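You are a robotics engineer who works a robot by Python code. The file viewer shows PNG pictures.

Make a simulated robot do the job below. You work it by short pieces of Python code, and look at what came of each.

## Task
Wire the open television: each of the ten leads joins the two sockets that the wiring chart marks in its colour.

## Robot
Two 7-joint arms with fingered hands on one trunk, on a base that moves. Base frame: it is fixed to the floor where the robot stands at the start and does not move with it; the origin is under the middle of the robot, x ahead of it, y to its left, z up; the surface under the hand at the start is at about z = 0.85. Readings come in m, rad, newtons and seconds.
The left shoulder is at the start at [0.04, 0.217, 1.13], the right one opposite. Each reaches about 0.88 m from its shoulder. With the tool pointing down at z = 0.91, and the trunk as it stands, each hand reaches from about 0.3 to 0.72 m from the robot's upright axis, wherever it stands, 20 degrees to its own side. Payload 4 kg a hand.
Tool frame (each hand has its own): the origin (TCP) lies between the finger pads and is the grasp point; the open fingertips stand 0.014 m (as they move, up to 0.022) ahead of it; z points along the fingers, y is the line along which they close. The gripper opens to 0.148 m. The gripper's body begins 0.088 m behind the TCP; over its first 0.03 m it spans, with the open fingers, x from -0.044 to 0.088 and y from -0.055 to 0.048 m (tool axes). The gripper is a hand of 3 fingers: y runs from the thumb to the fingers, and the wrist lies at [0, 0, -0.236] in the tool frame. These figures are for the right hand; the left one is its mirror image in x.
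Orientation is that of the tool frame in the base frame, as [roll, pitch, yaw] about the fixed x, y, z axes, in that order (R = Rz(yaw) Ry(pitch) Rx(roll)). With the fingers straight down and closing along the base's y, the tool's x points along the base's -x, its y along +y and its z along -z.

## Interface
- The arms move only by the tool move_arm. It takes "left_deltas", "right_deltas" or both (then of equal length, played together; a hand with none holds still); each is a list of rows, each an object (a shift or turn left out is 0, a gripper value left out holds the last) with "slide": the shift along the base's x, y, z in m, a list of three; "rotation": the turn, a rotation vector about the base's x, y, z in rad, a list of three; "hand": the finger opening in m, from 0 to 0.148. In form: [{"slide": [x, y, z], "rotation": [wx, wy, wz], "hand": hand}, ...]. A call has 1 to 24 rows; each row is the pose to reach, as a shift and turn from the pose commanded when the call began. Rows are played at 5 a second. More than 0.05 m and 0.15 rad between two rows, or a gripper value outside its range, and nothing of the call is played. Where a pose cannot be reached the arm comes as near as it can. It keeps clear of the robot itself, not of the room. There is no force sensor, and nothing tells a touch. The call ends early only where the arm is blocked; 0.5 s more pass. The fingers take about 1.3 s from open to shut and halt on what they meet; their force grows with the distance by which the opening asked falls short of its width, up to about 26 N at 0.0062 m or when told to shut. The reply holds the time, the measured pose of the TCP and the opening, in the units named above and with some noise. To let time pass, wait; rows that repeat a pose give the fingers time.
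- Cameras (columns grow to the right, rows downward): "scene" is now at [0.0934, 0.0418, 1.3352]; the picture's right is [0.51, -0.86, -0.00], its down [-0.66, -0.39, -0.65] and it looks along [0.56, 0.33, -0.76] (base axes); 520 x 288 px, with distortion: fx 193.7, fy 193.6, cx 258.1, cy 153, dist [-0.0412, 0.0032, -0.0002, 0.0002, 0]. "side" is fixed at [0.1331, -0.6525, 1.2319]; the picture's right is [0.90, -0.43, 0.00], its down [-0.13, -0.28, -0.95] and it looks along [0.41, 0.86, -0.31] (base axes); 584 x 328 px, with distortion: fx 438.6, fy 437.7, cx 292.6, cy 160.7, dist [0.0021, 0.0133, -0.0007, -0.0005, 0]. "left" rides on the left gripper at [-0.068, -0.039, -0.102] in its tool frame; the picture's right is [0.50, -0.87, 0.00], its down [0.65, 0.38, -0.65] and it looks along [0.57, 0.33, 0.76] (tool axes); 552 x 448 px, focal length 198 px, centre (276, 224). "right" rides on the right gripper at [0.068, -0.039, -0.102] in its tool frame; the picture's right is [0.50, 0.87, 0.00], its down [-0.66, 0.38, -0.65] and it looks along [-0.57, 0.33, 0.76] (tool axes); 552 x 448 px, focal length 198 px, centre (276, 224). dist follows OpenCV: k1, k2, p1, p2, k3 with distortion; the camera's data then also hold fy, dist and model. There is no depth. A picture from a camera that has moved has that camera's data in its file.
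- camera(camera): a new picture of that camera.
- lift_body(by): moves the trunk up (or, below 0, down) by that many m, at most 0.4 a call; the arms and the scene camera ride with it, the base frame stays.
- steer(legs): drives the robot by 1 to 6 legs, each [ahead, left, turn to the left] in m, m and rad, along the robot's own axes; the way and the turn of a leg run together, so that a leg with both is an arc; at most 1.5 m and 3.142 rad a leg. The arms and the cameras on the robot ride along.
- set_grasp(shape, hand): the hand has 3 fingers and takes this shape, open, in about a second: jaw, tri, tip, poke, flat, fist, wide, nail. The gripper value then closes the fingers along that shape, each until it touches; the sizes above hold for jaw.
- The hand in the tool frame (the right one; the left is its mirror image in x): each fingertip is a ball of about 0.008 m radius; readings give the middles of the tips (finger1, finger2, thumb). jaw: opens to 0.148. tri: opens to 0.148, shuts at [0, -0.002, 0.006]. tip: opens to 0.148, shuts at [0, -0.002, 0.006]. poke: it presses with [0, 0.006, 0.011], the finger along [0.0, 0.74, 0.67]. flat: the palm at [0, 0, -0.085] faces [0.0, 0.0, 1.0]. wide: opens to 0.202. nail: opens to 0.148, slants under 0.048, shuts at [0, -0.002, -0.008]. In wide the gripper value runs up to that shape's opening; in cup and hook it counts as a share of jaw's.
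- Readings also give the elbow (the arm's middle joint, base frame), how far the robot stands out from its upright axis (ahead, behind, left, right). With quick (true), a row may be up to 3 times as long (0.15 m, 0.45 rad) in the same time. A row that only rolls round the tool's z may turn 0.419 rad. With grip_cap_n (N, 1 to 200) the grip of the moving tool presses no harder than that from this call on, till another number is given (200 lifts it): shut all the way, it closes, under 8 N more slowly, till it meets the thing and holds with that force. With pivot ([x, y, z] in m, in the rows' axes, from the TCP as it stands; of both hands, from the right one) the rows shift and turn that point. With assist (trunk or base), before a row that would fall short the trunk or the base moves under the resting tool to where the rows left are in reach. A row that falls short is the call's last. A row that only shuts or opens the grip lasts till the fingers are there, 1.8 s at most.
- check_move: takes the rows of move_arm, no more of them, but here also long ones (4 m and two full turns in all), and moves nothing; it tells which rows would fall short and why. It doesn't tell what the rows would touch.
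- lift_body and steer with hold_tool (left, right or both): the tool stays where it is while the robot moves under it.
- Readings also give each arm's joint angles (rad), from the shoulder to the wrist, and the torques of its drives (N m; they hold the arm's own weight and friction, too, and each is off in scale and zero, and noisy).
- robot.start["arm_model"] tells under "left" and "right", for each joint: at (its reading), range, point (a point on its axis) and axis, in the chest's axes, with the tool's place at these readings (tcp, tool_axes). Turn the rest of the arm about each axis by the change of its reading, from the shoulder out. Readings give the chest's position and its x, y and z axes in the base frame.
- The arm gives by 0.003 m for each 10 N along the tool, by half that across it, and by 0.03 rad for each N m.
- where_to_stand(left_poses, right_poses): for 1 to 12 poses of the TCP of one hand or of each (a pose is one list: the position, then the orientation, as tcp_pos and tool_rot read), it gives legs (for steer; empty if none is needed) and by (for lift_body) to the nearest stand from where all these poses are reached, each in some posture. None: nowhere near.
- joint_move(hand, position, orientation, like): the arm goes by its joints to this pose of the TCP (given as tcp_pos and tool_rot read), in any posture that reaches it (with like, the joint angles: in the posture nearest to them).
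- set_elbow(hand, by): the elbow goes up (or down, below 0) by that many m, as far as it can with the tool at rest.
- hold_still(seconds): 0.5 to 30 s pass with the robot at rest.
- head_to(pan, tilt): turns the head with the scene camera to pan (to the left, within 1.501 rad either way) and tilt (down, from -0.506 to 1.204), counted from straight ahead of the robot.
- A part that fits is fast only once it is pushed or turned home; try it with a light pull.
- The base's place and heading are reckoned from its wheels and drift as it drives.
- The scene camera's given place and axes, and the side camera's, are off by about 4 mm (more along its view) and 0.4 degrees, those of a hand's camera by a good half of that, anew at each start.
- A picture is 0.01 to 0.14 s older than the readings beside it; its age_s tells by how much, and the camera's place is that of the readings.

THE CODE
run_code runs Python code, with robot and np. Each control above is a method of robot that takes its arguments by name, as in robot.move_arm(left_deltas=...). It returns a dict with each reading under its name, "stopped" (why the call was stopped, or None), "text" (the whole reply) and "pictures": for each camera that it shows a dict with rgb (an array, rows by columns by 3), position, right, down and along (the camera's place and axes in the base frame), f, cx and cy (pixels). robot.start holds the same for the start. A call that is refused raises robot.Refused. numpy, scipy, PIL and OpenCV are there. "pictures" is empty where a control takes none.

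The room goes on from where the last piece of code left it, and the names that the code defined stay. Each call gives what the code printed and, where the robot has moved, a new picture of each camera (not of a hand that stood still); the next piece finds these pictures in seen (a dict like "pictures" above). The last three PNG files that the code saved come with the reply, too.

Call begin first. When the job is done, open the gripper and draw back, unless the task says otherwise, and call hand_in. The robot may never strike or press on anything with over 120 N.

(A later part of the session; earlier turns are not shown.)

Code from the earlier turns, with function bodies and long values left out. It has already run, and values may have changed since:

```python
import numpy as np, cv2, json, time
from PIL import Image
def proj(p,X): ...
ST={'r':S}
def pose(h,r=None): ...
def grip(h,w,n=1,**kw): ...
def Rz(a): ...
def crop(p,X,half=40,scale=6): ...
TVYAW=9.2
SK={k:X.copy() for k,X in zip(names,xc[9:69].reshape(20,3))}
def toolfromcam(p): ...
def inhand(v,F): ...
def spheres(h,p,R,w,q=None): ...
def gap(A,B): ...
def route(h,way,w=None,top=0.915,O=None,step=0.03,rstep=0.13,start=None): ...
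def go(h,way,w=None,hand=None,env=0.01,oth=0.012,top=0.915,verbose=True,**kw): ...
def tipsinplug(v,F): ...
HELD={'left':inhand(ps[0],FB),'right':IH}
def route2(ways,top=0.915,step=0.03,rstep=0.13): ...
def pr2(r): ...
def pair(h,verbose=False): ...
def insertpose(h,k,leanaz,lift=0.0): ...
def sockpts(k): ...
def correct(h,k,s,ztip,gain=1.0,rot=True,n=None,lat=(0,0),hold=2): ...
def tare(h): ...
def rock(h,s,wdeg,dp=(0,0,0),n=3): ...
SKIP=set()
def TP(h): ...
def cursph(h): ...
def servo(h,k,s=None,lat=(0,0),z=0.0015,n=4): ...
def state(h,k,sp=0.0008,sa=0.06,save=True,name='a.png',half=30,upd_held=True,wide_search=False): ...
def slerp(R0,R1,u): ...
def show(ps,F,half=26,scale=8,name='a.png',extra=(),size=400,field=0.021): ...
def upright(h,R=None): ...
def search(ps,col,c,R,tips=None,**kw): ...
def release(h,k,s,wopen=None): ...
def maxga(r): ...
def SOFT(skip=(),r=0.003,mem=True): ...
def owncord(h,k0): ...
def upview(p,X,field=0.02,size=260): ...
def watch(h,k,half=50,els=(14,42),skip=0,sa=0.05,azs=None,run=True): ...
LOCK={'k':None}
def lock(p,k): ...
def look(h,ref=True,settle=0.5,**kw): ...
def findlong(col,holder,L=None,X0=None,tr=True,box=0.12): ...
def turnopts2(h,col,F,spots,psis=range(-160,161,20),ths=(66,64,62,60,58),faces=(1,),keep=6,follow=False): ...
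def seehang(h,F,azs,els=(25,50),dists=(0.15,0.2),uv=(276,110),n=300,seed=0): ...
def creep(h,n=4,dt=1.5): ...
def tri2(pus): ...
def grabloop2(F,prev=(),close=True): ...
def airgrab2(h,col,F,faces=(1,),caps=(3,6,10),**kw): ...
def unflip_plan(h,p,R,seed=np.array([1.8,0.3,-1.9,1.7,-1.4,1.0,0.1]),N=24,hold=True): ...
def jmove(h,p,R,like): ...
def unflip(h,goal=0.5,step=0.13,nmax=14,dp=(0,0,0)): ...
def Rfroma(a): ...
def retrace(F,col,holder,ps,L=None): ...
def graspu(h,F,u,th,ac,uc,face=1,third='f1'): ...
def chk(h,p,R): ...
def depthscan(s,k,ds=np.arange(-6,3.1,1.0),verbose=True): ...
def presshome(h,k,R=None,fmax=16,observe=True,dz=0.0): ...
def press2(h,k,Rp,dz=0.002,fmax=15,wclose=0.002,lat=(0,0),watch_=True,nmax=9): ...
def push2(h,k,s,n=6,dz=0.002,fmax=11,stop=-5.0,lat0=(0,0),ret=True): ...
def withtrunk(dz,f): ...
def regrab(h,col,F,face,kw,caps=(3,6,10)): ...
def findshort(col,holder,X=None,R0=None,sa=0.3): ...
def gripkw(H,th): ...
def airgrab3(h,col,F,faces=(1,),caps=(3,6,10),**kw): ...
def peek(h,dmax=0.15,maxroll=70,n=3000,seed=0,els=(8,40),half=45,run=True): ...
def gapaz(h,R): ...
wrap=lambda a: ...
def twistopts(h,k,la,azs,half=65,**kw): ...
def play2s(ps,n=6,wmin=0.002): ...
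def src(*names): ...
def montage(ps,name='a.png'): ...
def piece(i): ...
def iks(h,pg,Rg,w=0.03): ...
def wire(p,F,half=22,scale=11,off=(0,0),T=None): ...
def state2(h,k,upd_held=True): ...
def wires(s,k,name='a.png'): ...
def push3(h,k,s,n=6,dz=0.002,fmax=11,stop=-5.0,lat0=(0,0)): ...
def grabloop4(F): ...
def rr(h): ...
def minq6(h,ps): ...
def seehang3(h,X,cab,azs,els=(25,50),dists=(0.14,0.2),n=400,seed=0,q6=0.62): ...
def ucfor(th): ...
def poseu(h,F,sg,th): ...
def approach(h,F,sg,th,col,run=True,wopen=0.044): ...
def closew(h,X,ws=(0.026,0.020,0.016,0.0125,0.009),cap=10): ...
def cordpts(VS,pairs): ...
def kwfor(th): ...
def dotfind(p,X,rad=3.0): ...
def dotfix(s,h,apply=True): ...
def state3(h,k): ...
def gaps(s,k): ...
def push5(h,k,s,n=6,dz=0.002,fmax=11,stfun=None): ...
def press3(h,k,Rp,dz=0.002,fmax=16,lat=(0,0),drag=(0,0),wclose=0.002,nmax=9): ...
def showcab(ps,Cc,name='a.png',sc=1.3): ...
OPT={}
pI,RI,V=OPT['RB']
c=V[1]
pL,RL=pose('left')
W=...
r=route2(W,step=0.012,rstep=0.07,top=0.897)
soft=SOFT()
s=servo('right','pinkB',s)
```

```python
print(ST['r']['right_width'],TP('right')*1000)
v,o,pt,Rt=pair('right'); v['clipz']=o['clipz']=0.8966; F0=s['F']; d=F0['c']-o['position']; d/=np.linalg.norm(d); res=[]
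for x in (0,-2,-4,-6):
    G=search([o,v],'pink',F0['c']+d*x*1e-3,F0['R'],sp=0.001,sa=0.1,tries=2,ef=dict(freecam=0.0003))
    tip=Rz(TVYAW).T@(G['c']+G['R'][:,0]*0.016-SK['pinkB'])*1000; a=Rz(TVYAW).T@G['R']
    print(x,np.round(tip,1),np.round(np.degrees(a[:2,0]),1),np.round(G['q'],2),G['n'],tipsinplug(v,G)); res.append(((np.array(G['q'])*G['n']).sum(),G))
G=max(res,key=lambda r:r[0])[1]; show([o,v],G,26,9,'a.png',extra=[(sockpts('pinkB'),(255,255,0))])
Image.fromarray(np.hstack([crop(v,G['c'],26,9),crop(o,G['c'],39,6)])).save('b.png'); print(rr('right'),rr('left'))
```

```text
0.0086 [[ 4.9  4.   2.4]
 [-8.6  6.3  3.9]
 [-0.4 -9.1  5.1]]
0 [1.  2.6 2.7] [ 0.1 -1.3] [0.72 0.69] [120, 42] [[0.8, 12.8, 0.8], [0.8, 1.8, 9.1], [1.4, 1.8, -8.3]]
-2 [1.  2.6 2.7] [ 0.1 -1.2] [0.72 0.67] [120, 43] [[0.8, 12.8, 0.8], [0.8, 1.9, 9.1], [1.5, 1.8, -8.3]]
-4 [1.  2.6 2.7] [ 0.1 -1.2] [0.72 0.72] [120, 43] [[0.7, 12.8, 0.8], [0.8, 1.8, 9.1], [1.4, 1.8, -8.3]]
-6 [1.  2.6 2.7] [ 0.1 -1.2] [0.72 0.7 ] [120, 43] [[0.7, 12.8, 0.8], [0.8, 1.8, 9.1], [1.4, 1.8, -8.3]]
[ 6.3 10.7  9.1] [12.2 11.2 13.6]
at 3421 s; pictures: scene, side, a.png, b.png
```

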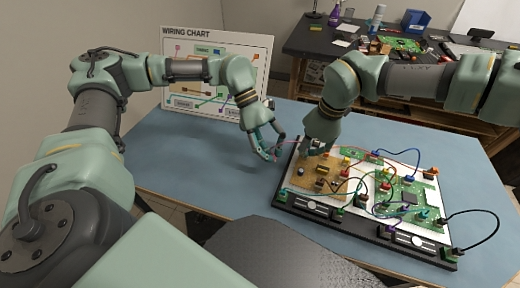

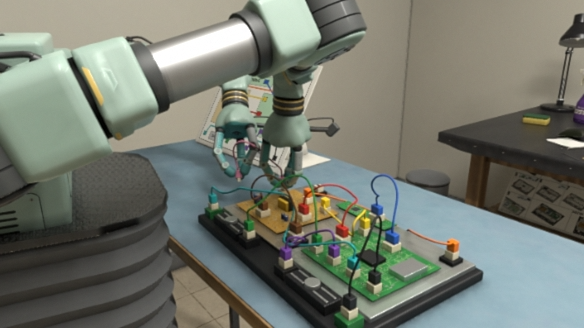

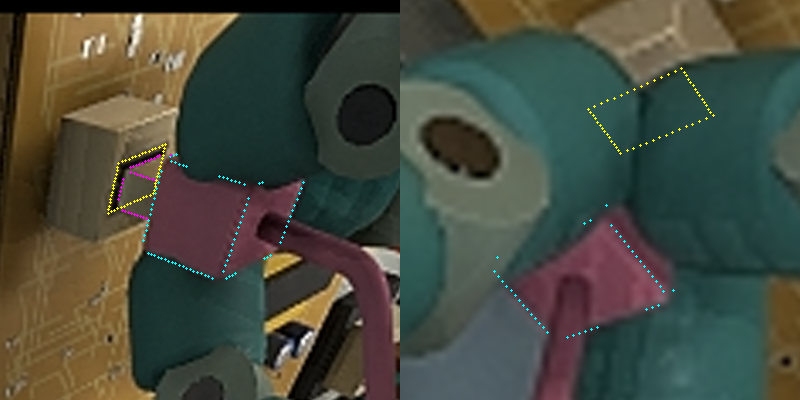

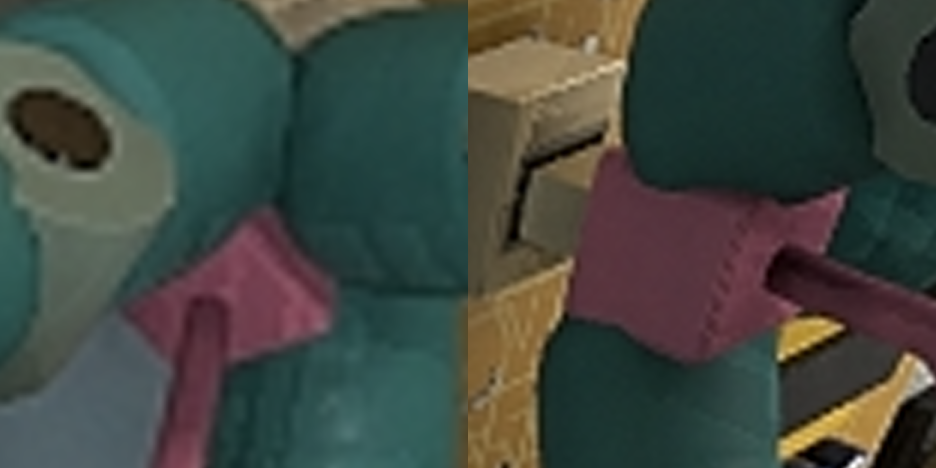

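```python
grip('right',0.005,n=3,grip_cap_n=7); print(ST['r']['right_width'],rr('right'),rr('left')); creep('right',2,1.0)
HELD['right']=inhand(v,G)
s=state('right','pinkB',sp=0.0015,sa=0.1,wide_search=True); print(tipsinplug(s['v'],s['F']))
```

```text
0.0072 [6.3 9.5 9.1] [12.2 11.2 13.6]
   w 0.0063 r [6.3 9.1 9.1]
   w 0.0063 r [6.3 9.1 9.1]
tip [1.2 2.  2. ] tilt [ 0.1 -2.5] yaw 2.4 q [0.69 0.8 ] [131, 49] ref 10 11 slip [ 0.3 -0.1 -0.6] [-1.2 -0.1  1.3] tz 21.3 F [-0.3  2.  -1.7]
[[0.4, 12.6, 1.3], [2.6, 2.3, 8.1], [0.9, 1.8, -8.1]]
at 3424 s; pictures: scene, side, a.png
```

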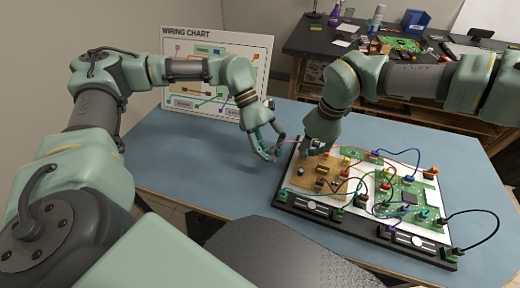

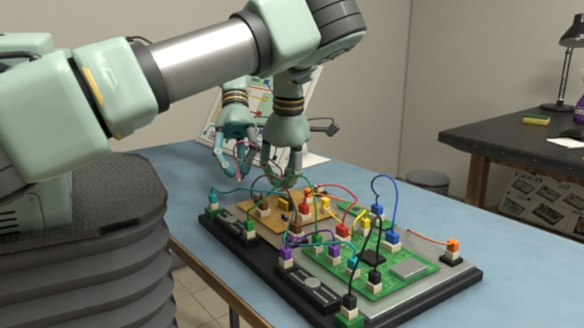

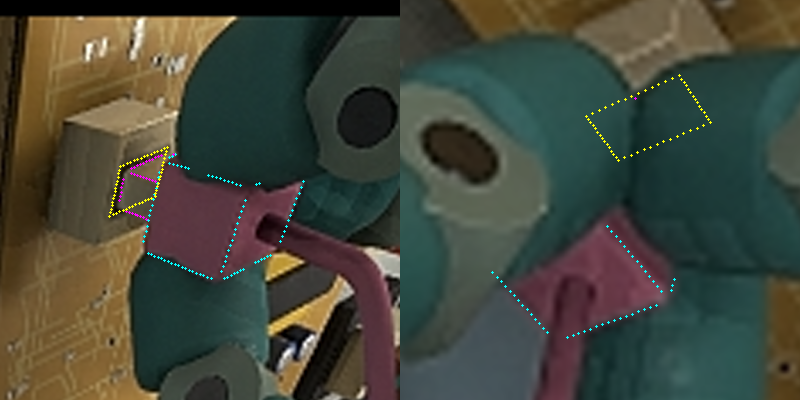

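```python
v,o=s['v'],s['o']
def zoomraw(p,u0,v0,half=25,sc=12):
    im=cv2.resize(np.ascontiguousarray(p['rgb'][v0-half:v0+half,u0-half:u0+half]),None,fx=sc,fy=sc,interpolation=cv2.INTER_CUBIC)
    im=np.clip((im/255.)**0.7*255,0,255).astype(np.uint8)
    for u in range(u0-half,u0+half):
        if u%10==0: x=int((u-(u0-half)+0.5)*sc); cv2.line(im,(x,0),(x,10),(255,255,0),1); cv2.putText(im,str(u),(x-12,24),0,0.4,(255,255,0),1)
    for w in range(v0-half,v0+half):
        if w%10==0: y=int((w-(v0-half)+0.5)*sc); cv2.line(im,(0,y),(10,y),(255,255,0),1); cv2.putText(im,str(w),(12,y+4),0,0.4,(255,255,0),1)
    return im
Image.fromarray(np.hstack([zoomraw(v,272,213,25,14),zoomraw(o,385,58,50,7)])).save('a.png')
print(proj(v,s['F']['c']-s['F']['R'][:,0]*0.008),proj(o,s['F']['c']-s['F']['R'][:,0]*0.008))
pt,Rt=toolfromcam(v); T3=pt+v['tips']@Rt.T; print(proj(o,T3),proj(v,T3)); print(np.round((T3-SK['pinkB'])@Rz(TVYAW)*1000,1))
```

```text
[[264.9013 221.9009]] [[397.2286  59.8714]]
[[398.5731  50.6842]
 [377.9071  70.5079]
 [391.3923  33.7351]] [[284.2054 208.4107]
 [277.264  218.172 ]
 [262.6868 203.5139]]
[[  0.4 -10.   18.1]
 [ -6.9  -0.   15.5]
 [  9.3   1.2  17.2]]
at 3424 s; pictures: a.png
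```

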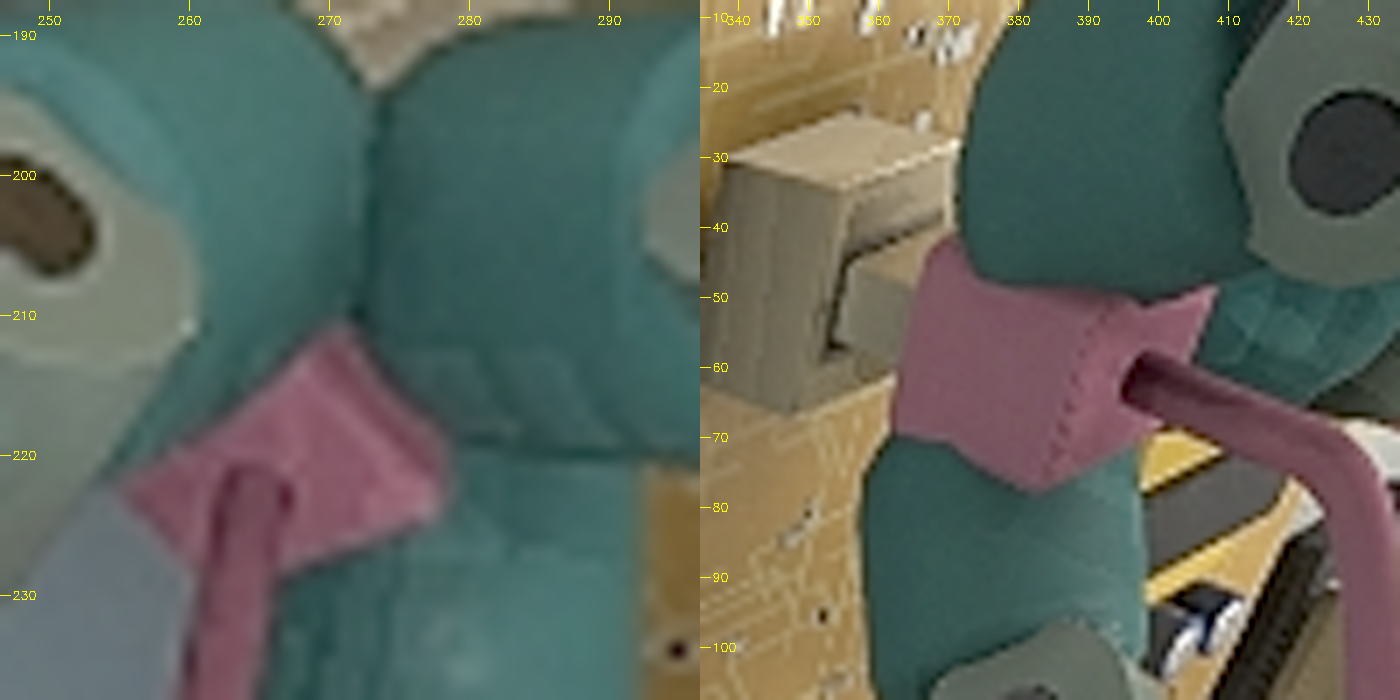

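```python
rock('right',s,[0,0,0],(-0.001,-0.0016,0.0012),n=2)
s=state('right','pinkB',sp=0.001,sa=0.06,wide_search=True); print(tipsinplug(s['v'],s['F']),rr('right'),ST['r']['right_width'],rr('left')); Image.fromarray(gaps(s,'pinkB')).save('b.png')
```

```text
tip [-0.1  1.7  3.5] tilt [ 0.5 -1.5] yaw 3.3 q [0.64 0.85] [125, 39] ref 10 1 slip [-0.2  0.3 -0.5] [ 0.9 -0.3  1. ] tz 23.4 F [-0.3  1.3 -1.3]
[[-0.2, 13.0, 1.5], [2.0, 2.5, 8.1], [0.4, 2.3, -8.1]] [6.3 9.1 9.1] 0.0063 [12.2 11.2 13.6]
at 3425 s; pictures: scene, side, a.png, b.png
```

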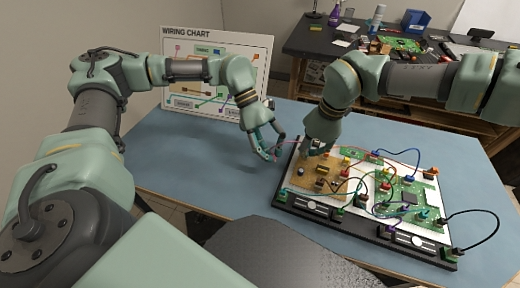

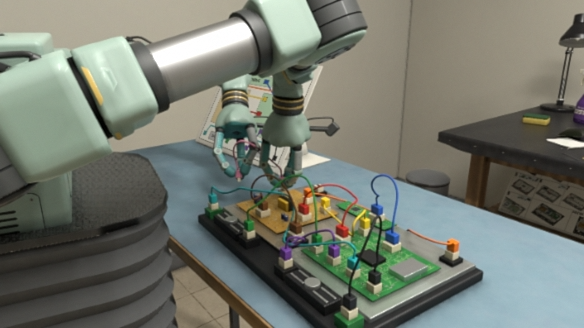

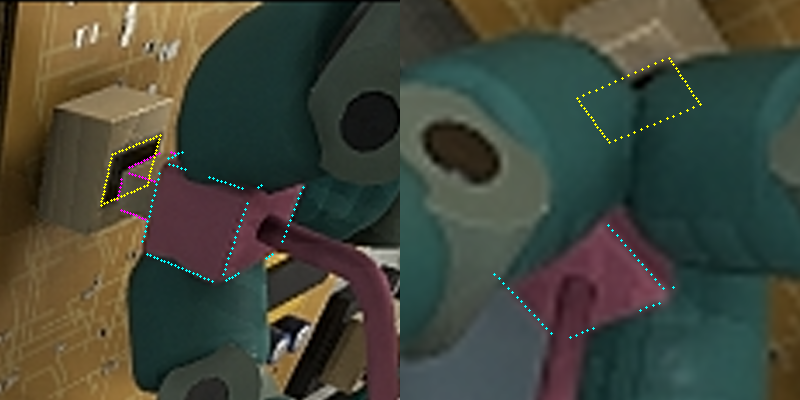

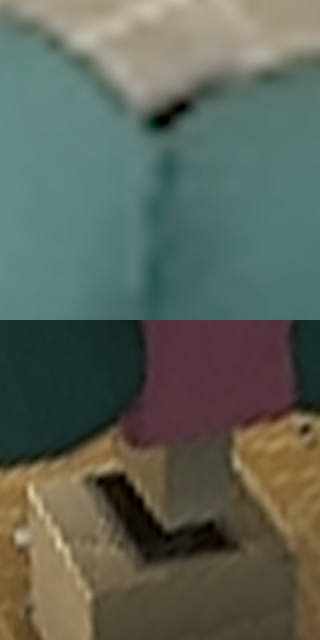

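```python
ims=[]
for z_ in (0.0025,0.0012):
    correct('right','pinkB',s,z_,0.9,rot=False); s=state('right','pinkB',sp=0.0008,sa=0.05,wide_search=True); ims.append(gaps(s,'pinkB'))
print(tipsinplug(s['v'],s['F']),rr('right'),ST['r']['right_width'],rr('left')); Image.fromarray(np.hstack(ims)).save('b.png')
```

```text
tip [ 0.3 -1.1  2.7] tilt [ 0.3 -1.6] yaw 3.2 q [0.64 0.84] [132, 45] ref 10 11 slip [ 0.1 -0.1  0.5] [ 0.   0.2 -0.1] tz 22.1 F [-0.1  1.3 -1.3]
tip [ 0.  -0.   0.4] tilt [ 1.4 -1.5] yaw 3.0 q [0.63 0.77] [112, 44] ref 10 11 slip [ 0.1 -0.   0.1] [ 0.2 -1.1 -0.2] tz 19.6 F [ 0.3  1.  -0.8]
[[0.3, 12.8, 1.6], [2.4, 2.4, 8.4], [1.1, 2.0, -7.9]] [6.3 9.1 9.1] 0.0063 [12.2 11.2 13.6]
at 3428 s; pictures: scene, right, side, a.png, b.png
```

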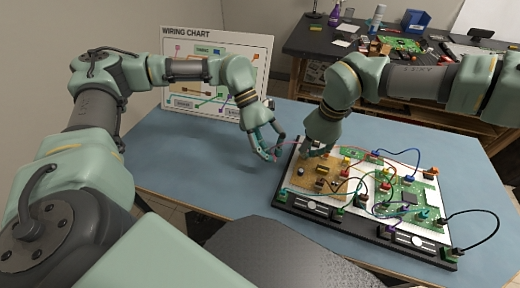

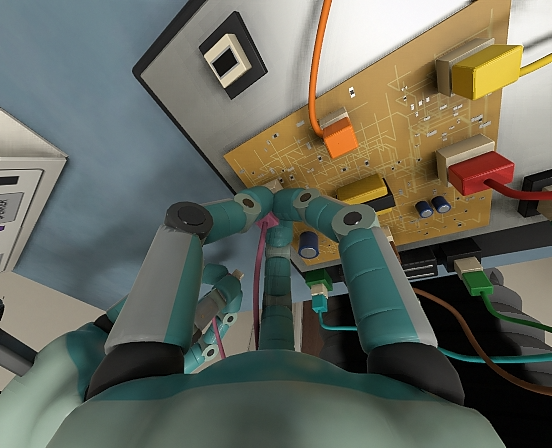

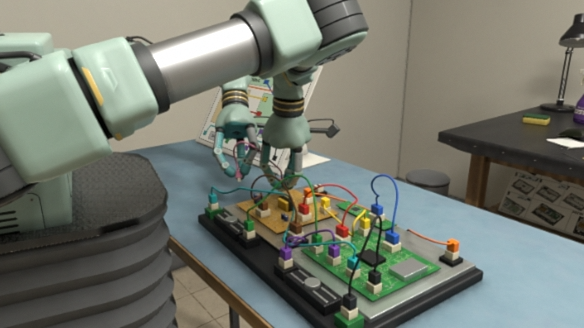

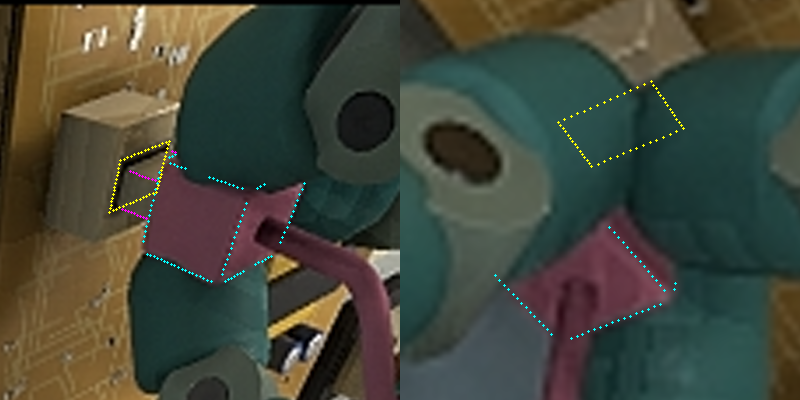

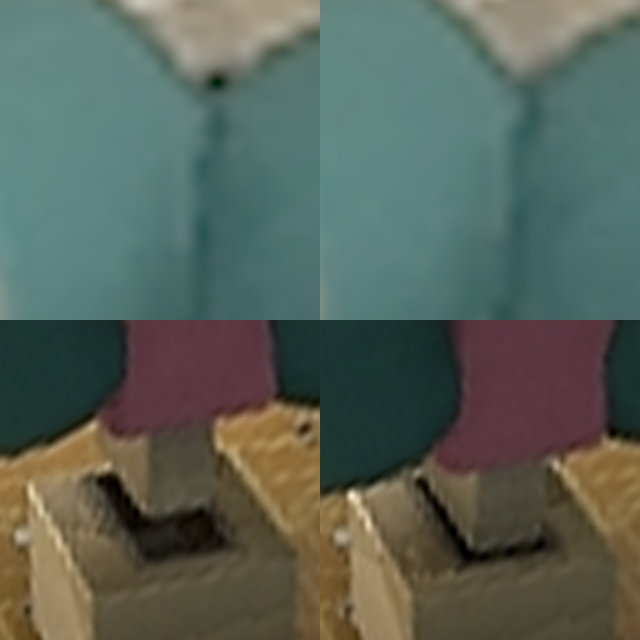

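```python
tare('right'); ims=[]
for i in range(4):
    rock('right',s,[0,0,0],(0,0,-0.0013),n=1); s=state('right','pinkB',sp=0.0008,sa=0.05,wide_search=True); ims.append(upview(s['o'],SK['pinkB']+[0,0,0.005],0.013,330))
    if s['force'][2]>4.5: break
print(tipsinplug(s['v'],s['F']),rr('right'),ST['r']['right_width'],rr('left')); Image.fromarray(np.hstack(ims)).save('b.png')
```

```text
tip [-0.1  0.  -0.6] tilt [ 1.6 -2.1] yaw 3.0 q [0.6  0.76] [105, 34] ref 10 11 slip [-0.5 -0.1 -0.6] [-0.6 -0.3  0. ] tz 19.2 F [0.  0.5 0.9]
tip [ 0.2  0.6 -0.8] tilt [2.3 2. ] yaw 3.0 q [0.53 0.77] [107, 39] ref 10 11 slip [-0.1  0.3  0.2] [4. 0. 0.] tz 18.7 F [0.2 0.7 3.2]
tip [ 0.4  0.6 -1.4] tilt [1.6 1.7] yaw 3.1 q [0.59 0.61] [108, 49] ref 10 11 slip [ 0.1 -0.2  0.6] [-0.3  0.6  0.1] tz 17.6 F [-0.5 -0.5  5.3]
[[-0.1, 12.9, 1.3], [2.5, 2.6, 8.0], [1.3, 2.2, -8.3]] [6.3 9.1 9.1] 0.0068 [12.2 11.2 13.6]
at 3432 s; pictures: scene, side, a.png, b.png
```

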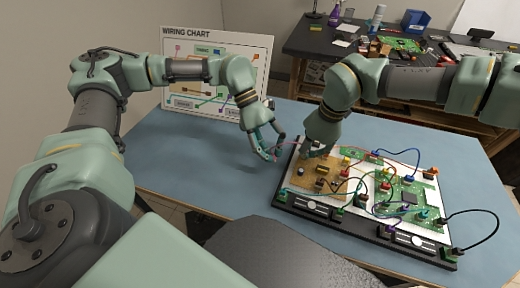

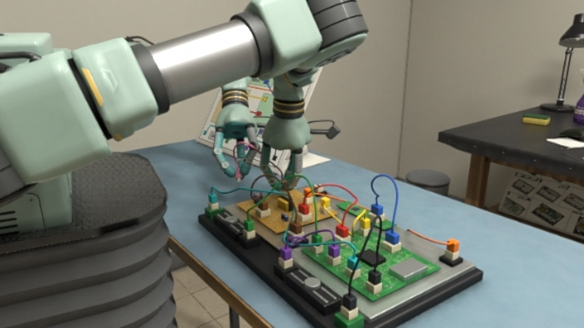

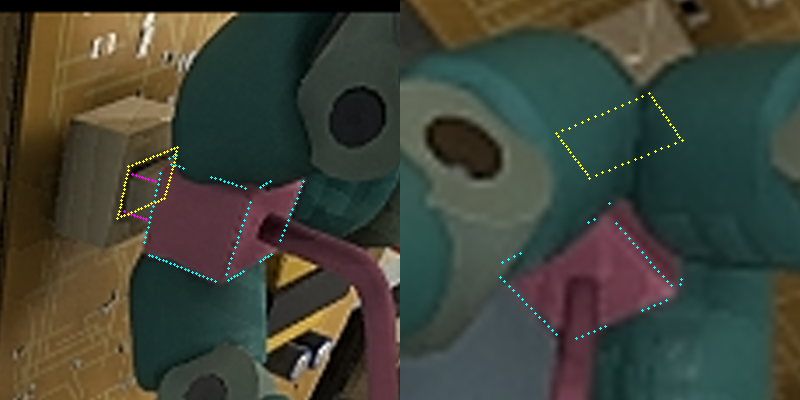

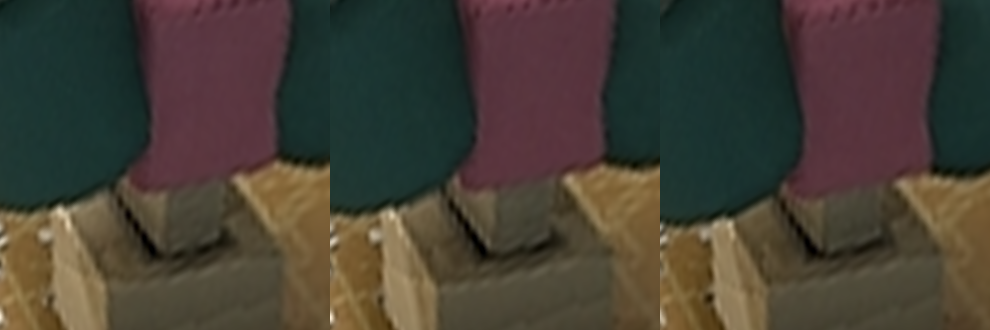

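```python
stw=lambda h,k: state(h,k,sp=0.0008,sa=0.05,wide_search=True,save=False)
s=push5('right','pinkB',s,n=5,dz=0.0016,fmax=11,stfun=stw); print(rr('right'),rr('left'))
```

```text
tip [ 0.   0.4 -1.6] tilt [1.5 1.3] yaw 2.6 q [0.64 0.68] [109, 53] ref 10 11 slip [-0.1  0.1  0.2] [-0.4  0.  -0.6] tz 17.1 F [-0.2 -0.8  6.1]
tip [ 0.3  0.1 -1.7] tilt [1.8 1.5] yaw 3.7 q [0.53 0.58] [109, 53] ref 10 11 slip [ 0.  -0.1  0.9] [ 0.2 -0.3  1.1] tz 16.2 F [-0.9 -1.6  8.5]
tip [ 0.4  0.6 -1.8] tilt [1.8 3.8] yaw 3.5 q [0.66 0.44] [125, 66] ref 10 11 slip [-0.   0.7  1.1] [ 2.2  0.3 -0. ] tz 14.9 F [-0.  -1.9  9.6]
tip [ 0.5  1.4 -2.5] tilt [1.7 4.9] yaw 2.6 q [0.64 0.51] [126, 71] ref 10 1 slip [0.1 0.1 0.6] [ 1.1  0.4 -0.9] tz 13.6 F [-1.  -2.8 11.6]
[[1.0, 13.4, 1.4], [2.9, 4.3, 9.7], [4.0, 3.2, -7.9]] 0.0072
[ 5.8 10.3  9.1] [12.2 11.2 13.6]
at 3437 s; pictures: scene, right, side, b.png, a.png
```

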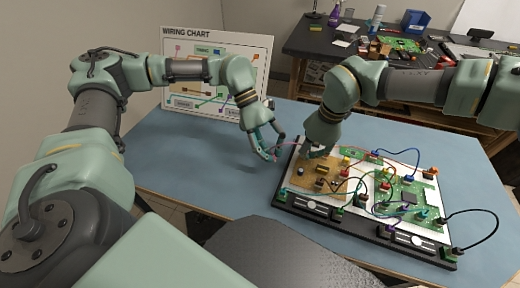

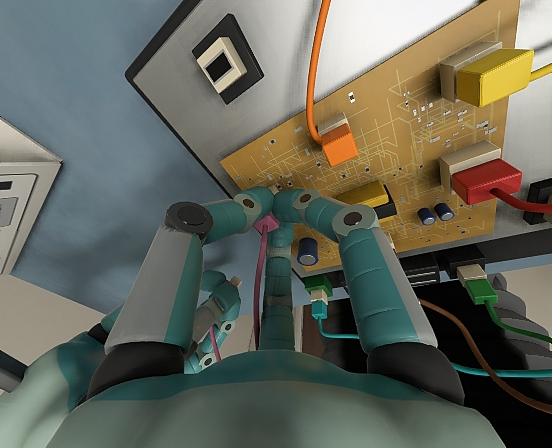

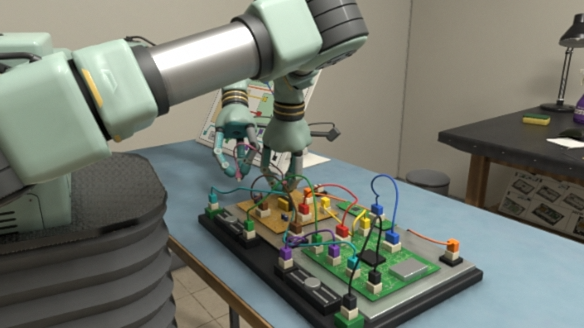

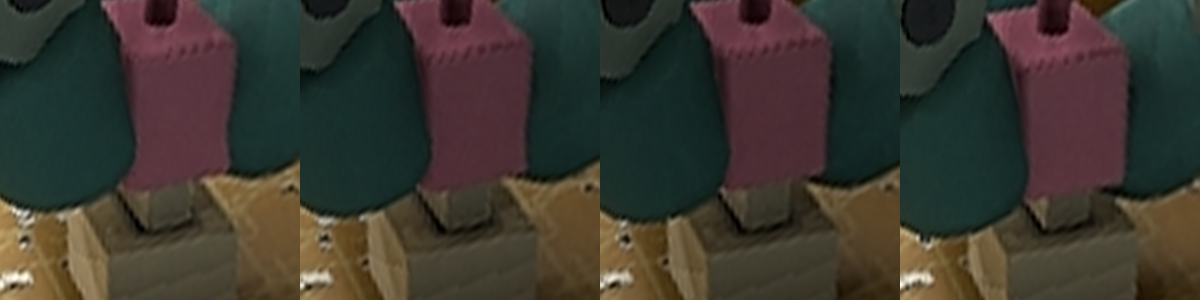

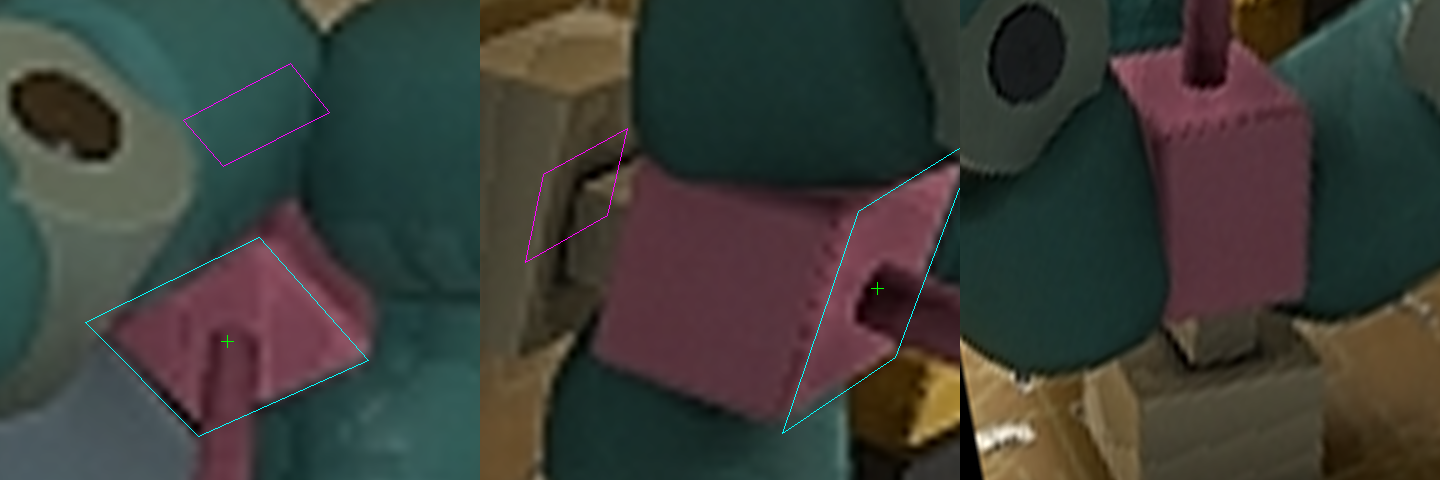

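```python
ims=[]
for dp in ((-0.0003,-0.0012,-0.0004),(0,-0.0005,-0.0013)):
    rock('right',s,[0,0,0],dp,n=2); s=stw('right','pinkB'); ims.append(upview(s['o'],SK['pinkB']+[0,0,0.008],0.017,450))
    if s['force'][2]>13.5: break
Image.fromarray(np.hstack(ims)).save('a.png'); print(tipsinplug(s['v'],s['F']),rr('right'),rr('left'))
```

```text
tip [ 0.2  0.5 -3.1] tilt [2.1 5.2] yaw 2.7 q [0.72 0.7 ] [126, 69] ref 10 1 slip [ 0.1 -0.4 -0.3] [ 0.4 -0.3  0.1] tz 13.3 F [ 0.7 -0.5 10.1]
tip [ 0.1  0.4 -3.2] tilt [2.  5.3] yaw 3.0 q [0.7  0.71] [127, 70] ref 10 1 slip [-0. -0.  0.] [0.1 0.  0.3] tz 13.2 F [ 0.1 -0.1 12.3]
[[1.5, 12.3, 0.3], [2.5, 3.1, 8.5], [3.8, 2.8, -7.9]] [5.  9.4 9.1] [12.2 11.2 13.6]
at 3440 s; pictures: scene, side, a.png
```

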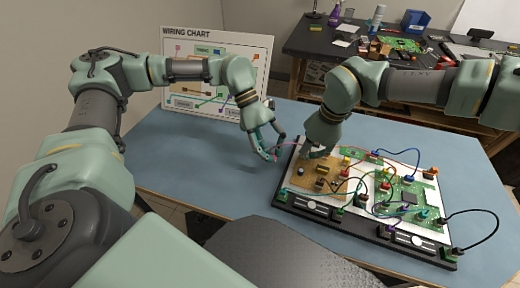

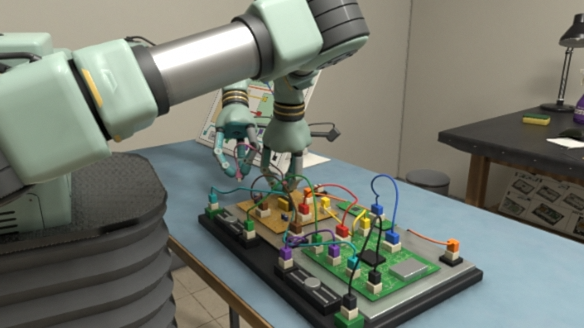

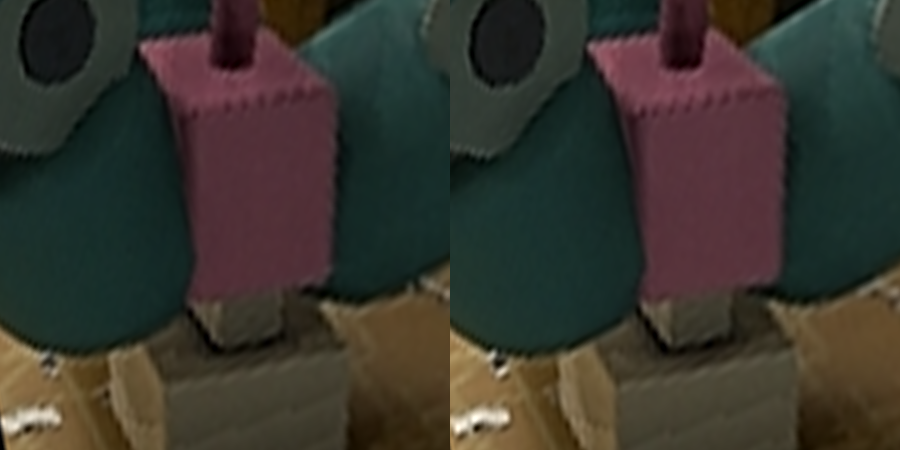

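```python
F=release('right','pinkB',s)
o=look('left',settle=0); v=look('right',settle=0)
Image.fromarray(np.hstack([upview(o,SK['pinkB']+[0,0,0.010],0.02,480),upview(v,SK['pinkB']+[0,0,0.010],0.02,480)])).save('b.png'); print(rr('left'),ST['r']['left_width'])
```

```text
unload F [ 2.  -0.3]
pinkB tip [-0.33 -0.17 -6.81] tilt [ 1.2 -1.3] q [0.46 0.56] ref [10, 11]
[12.2 11.2 13.6] 0.0145
at 3444 s; pictures: scene, right, side, a.png, b.png
```

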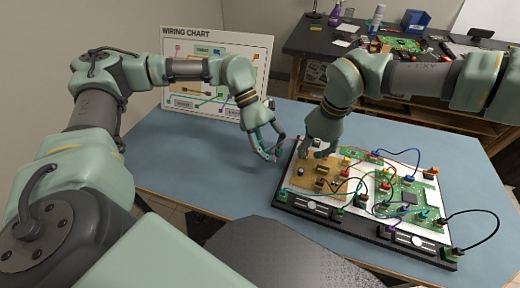

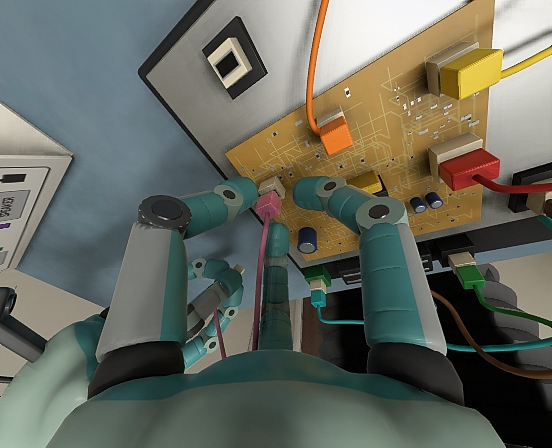

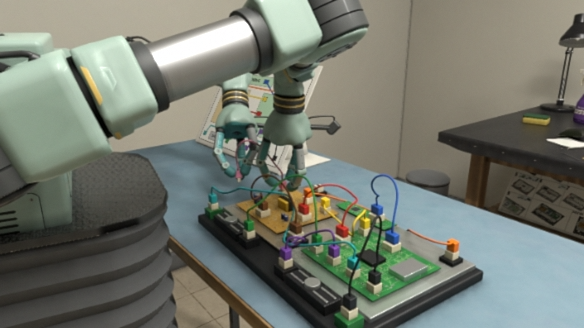

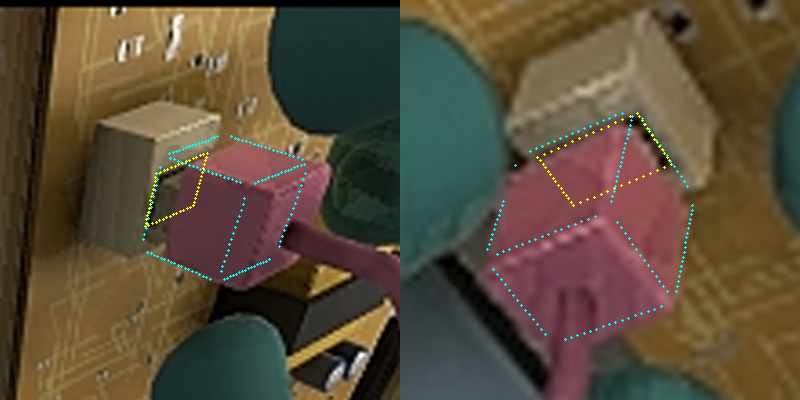

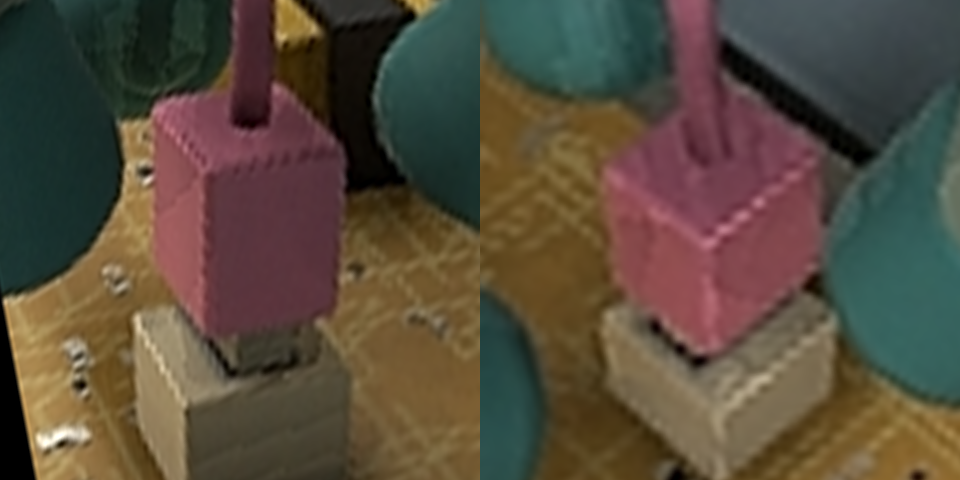

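```python
Rp=upright('right')
press3('right','pinkB',Rp,dz=0.006,fmax=15,lat=(0,0),drag=(0,0),nmax=14); print(rr('left'),ST['r']['left_width'])
```

```text
fine [[0.4, -0.5, -0.3]] [ 0.2 -0.1  0.2]
lock [ 0.0002 -0.0004  0.0004]
([-0.0, 1.2, 3.5], [-0.5, 0.4, 37.1])
([-0.1, 0.9, 7.3], [-0.7, 1.1, 36.0])
([-0.5, 0.7, 6.6], [-1.0, 1.2, 35.9])
([0.4, 1.5, 4.1], [-0.2, 1.0, 33.5])
([-0.1, 1.2, 6.8], [-0.7, 0.9, 32.6])
([-1.3, 0.9, 11.6], [-0.2, 1.0, 31.4])
([-0.7, 1.8, 16.8], [-0.7, 1.2, 31.1])
unload [1.0]
[11.7 11.2 14.6] 0.0158
at 3458 s; pictures: scene, right, side, a.png
```

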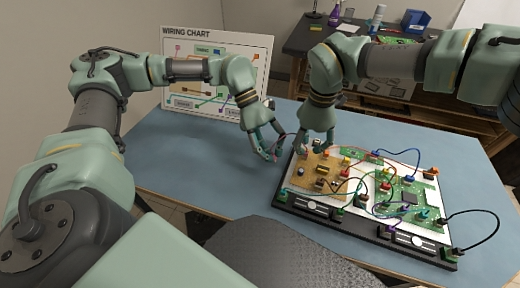

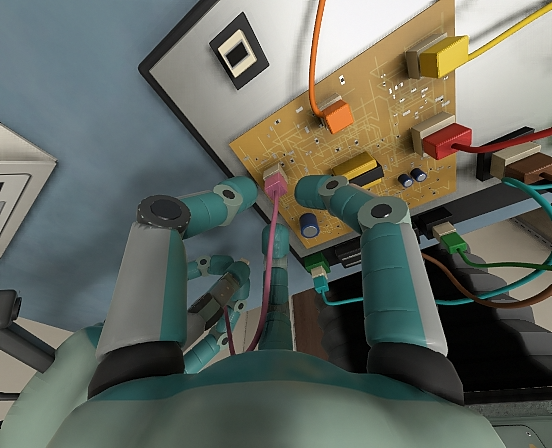

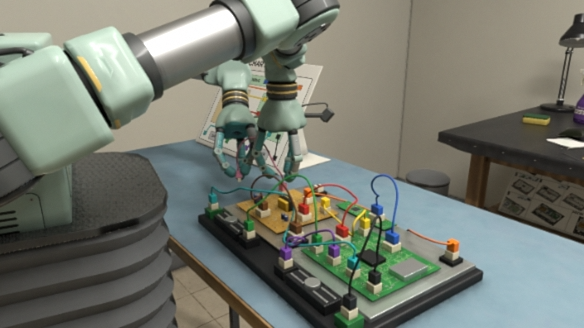

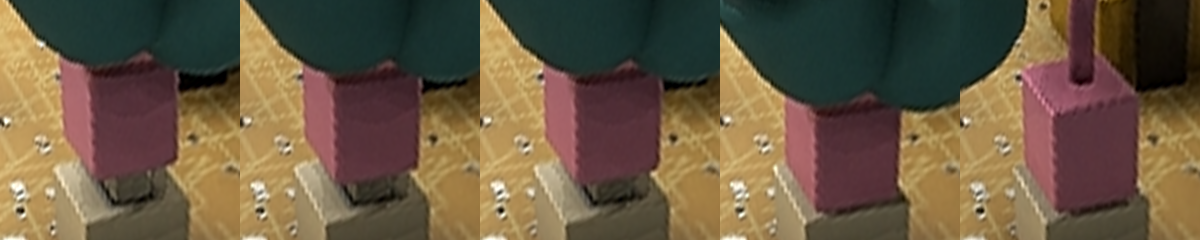

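```python
LOCK['k']=None
p,R=pose('right'); way=[(p+[0.002,-0.012,0.012],R),(p+[0.02,-0.05,0.06],R),(p+[0.05,-0.09,0.11],R)]
r=route('right',way,0.028,0.896,np.vstack([cursph('left'),SOFT()]),0.012); print(r['ok'],r['env'],r['oth'])
go('right',way,top=0.896,env=-0.002,oth=0.008,step=0.012,verbose=False); print(rr('left'),ST['r']['left_width'])
pI,RI,yd=insertpose('left','pinkA',99); print(pI,np.degrees(np.arccos(-RI[2,2])))
pL,RL=pose('left')
wayL=[(pL+[0.01,0.0,0.03],RL),(np.array([0.47,0.205,0.98]),slerp(RL,RI,0.6)),(np.array([0.535,0.175,0.98]),RI),(pI+[0,0.015,0.055],RI),(pI+[0,0,0.018],RI)]
SKIP.add('pinkA'); r=route('left',wayL,None,0.897,np.vstack([cursph('right'),SOFT()]),0.01,0.07); SKIP.discard('pinkA'); print(r['ok'],r['env'],r['oth'],r['lim'],np.round(r['q'],2),max(np.linalg.norm(p_-SK['pinkB']) for p_,_ in r['ps']))
```

```text
True 0.020951635015806477 0.03509814579075299
[11.7 11.2 14.6] 0.0158
[0.559  0.1058 0.9115] 17.620917861056682
True 0.016530507528819356 0.024820941060610825 0.7874232954942122 [ 1.75  0.57 -1.78  1.6  -1.73  1.37  0.3 ] 0.12573852139318997
at 3461 s; pictures: scene, right, side
```

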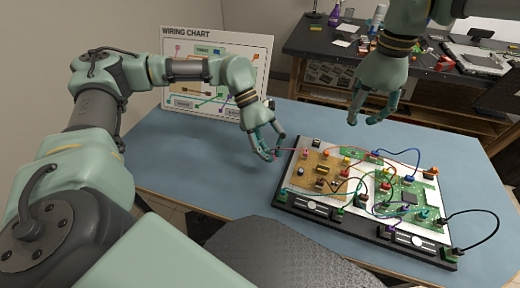

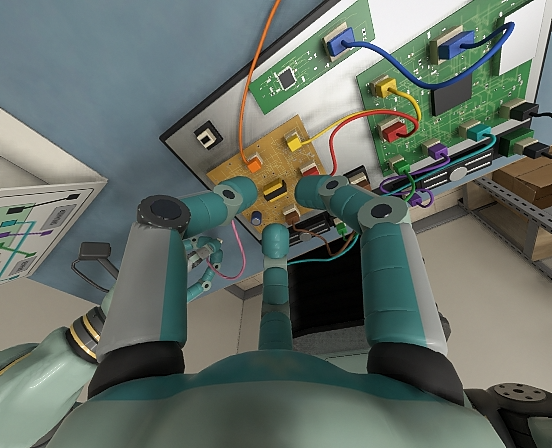

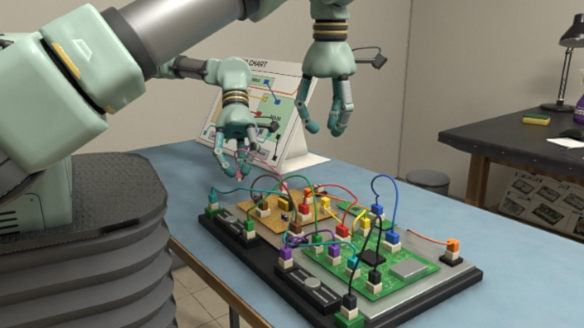

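```python
p,R=pose('right'); go('right',[(p+[0.01,-0.05,0.01],R)],verbose=False)
go('left',wayL[:3],top=0.897,step=0.01,rstep=0.07,verbose=False); print(rr('left'),ST['r']['left_width'])
go('left',wayL[3:],top=0.897,step=0.008,rstep=0.07,verbose=False); print(rr('left'),ST['r']['left_width'])
owncord('left','pinkB')
```

```text
[11.6 11.2 14.6] 0.0145
[11.6 11.2 14.6] 0.0145
own cord 0.49 [[0.48, 0.107, 0.922], [0.487, 0.079, 0.958], [0.515, 0.048, 0.98], [0.545, 0.056, 0.982], [0.56, 0.088, 0.964], [0.56, 0.101, 0.936]]
at 3471 s; pictures: scene, right, left, side, c.png
```

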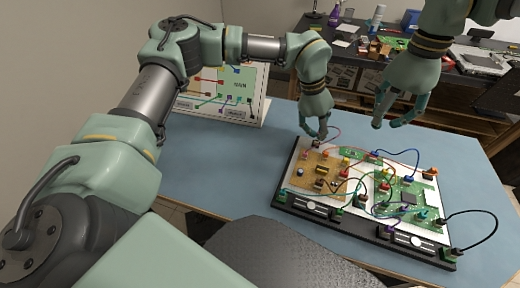

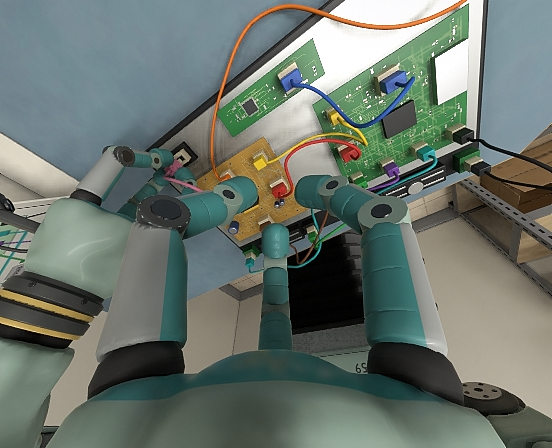

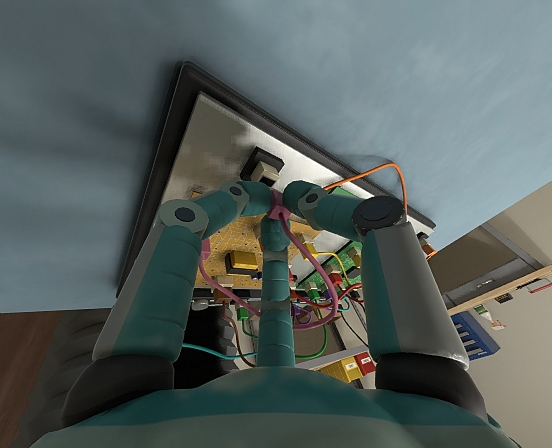

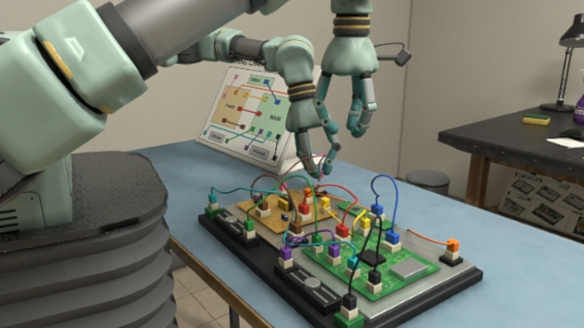

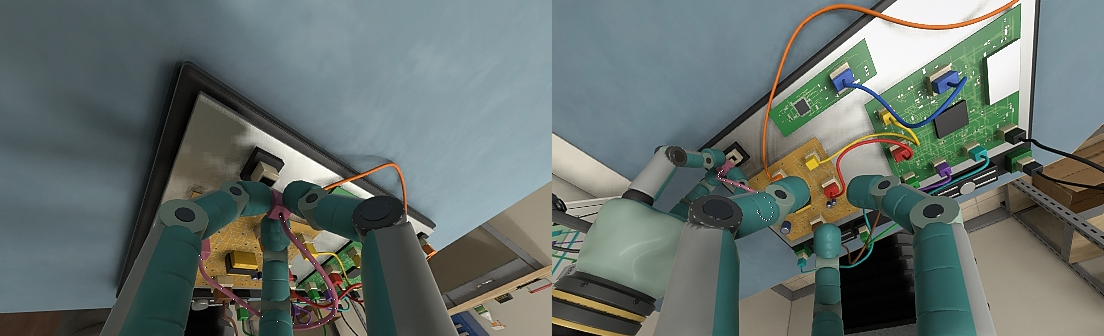

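```python
LOCK['k']='pinkA'
s=watch('left','pinkA',azs=(-80,-35),els=(18,38),run=False); wires(s,'pinkA','b.png'); print(tipsinplug(s['v'],s['F']),s['o'].get('lock'),s['v'].get('lock'),rr('left'))
```

```text
0.132 [0.6635 0.0393 0.9218] [-79.21  26.66   0.17] [420.  63.] -136 0.0
autogo right try 0 env 0.042 oth 0.033 [ 1.63  0.15 -1.84  0.81 -1.14  1.2   1.71] 19
tip [-0.1 -4.3 10.3] tilt [ 0.1 -8. ] yaw 1.5 q [0.78 0.53] [85, 89] ref 11 10 slip [ 0.5 -0.3  0.2] [-7.8 -1.4  1.7] tz 33.5 F [-0. -0.  0.]
[[-1.3, 13.3, -1.4], [-4.6, -3.5, -10.8], [-4.8, -5.1, 11.8]] [-0.0003  0.0015 -0.0006] [0.0014 0.0005 0.0002] [11.6 11.2 14.6]
at 3477 s; pictures: scene, right, side, a.png, b.png
```

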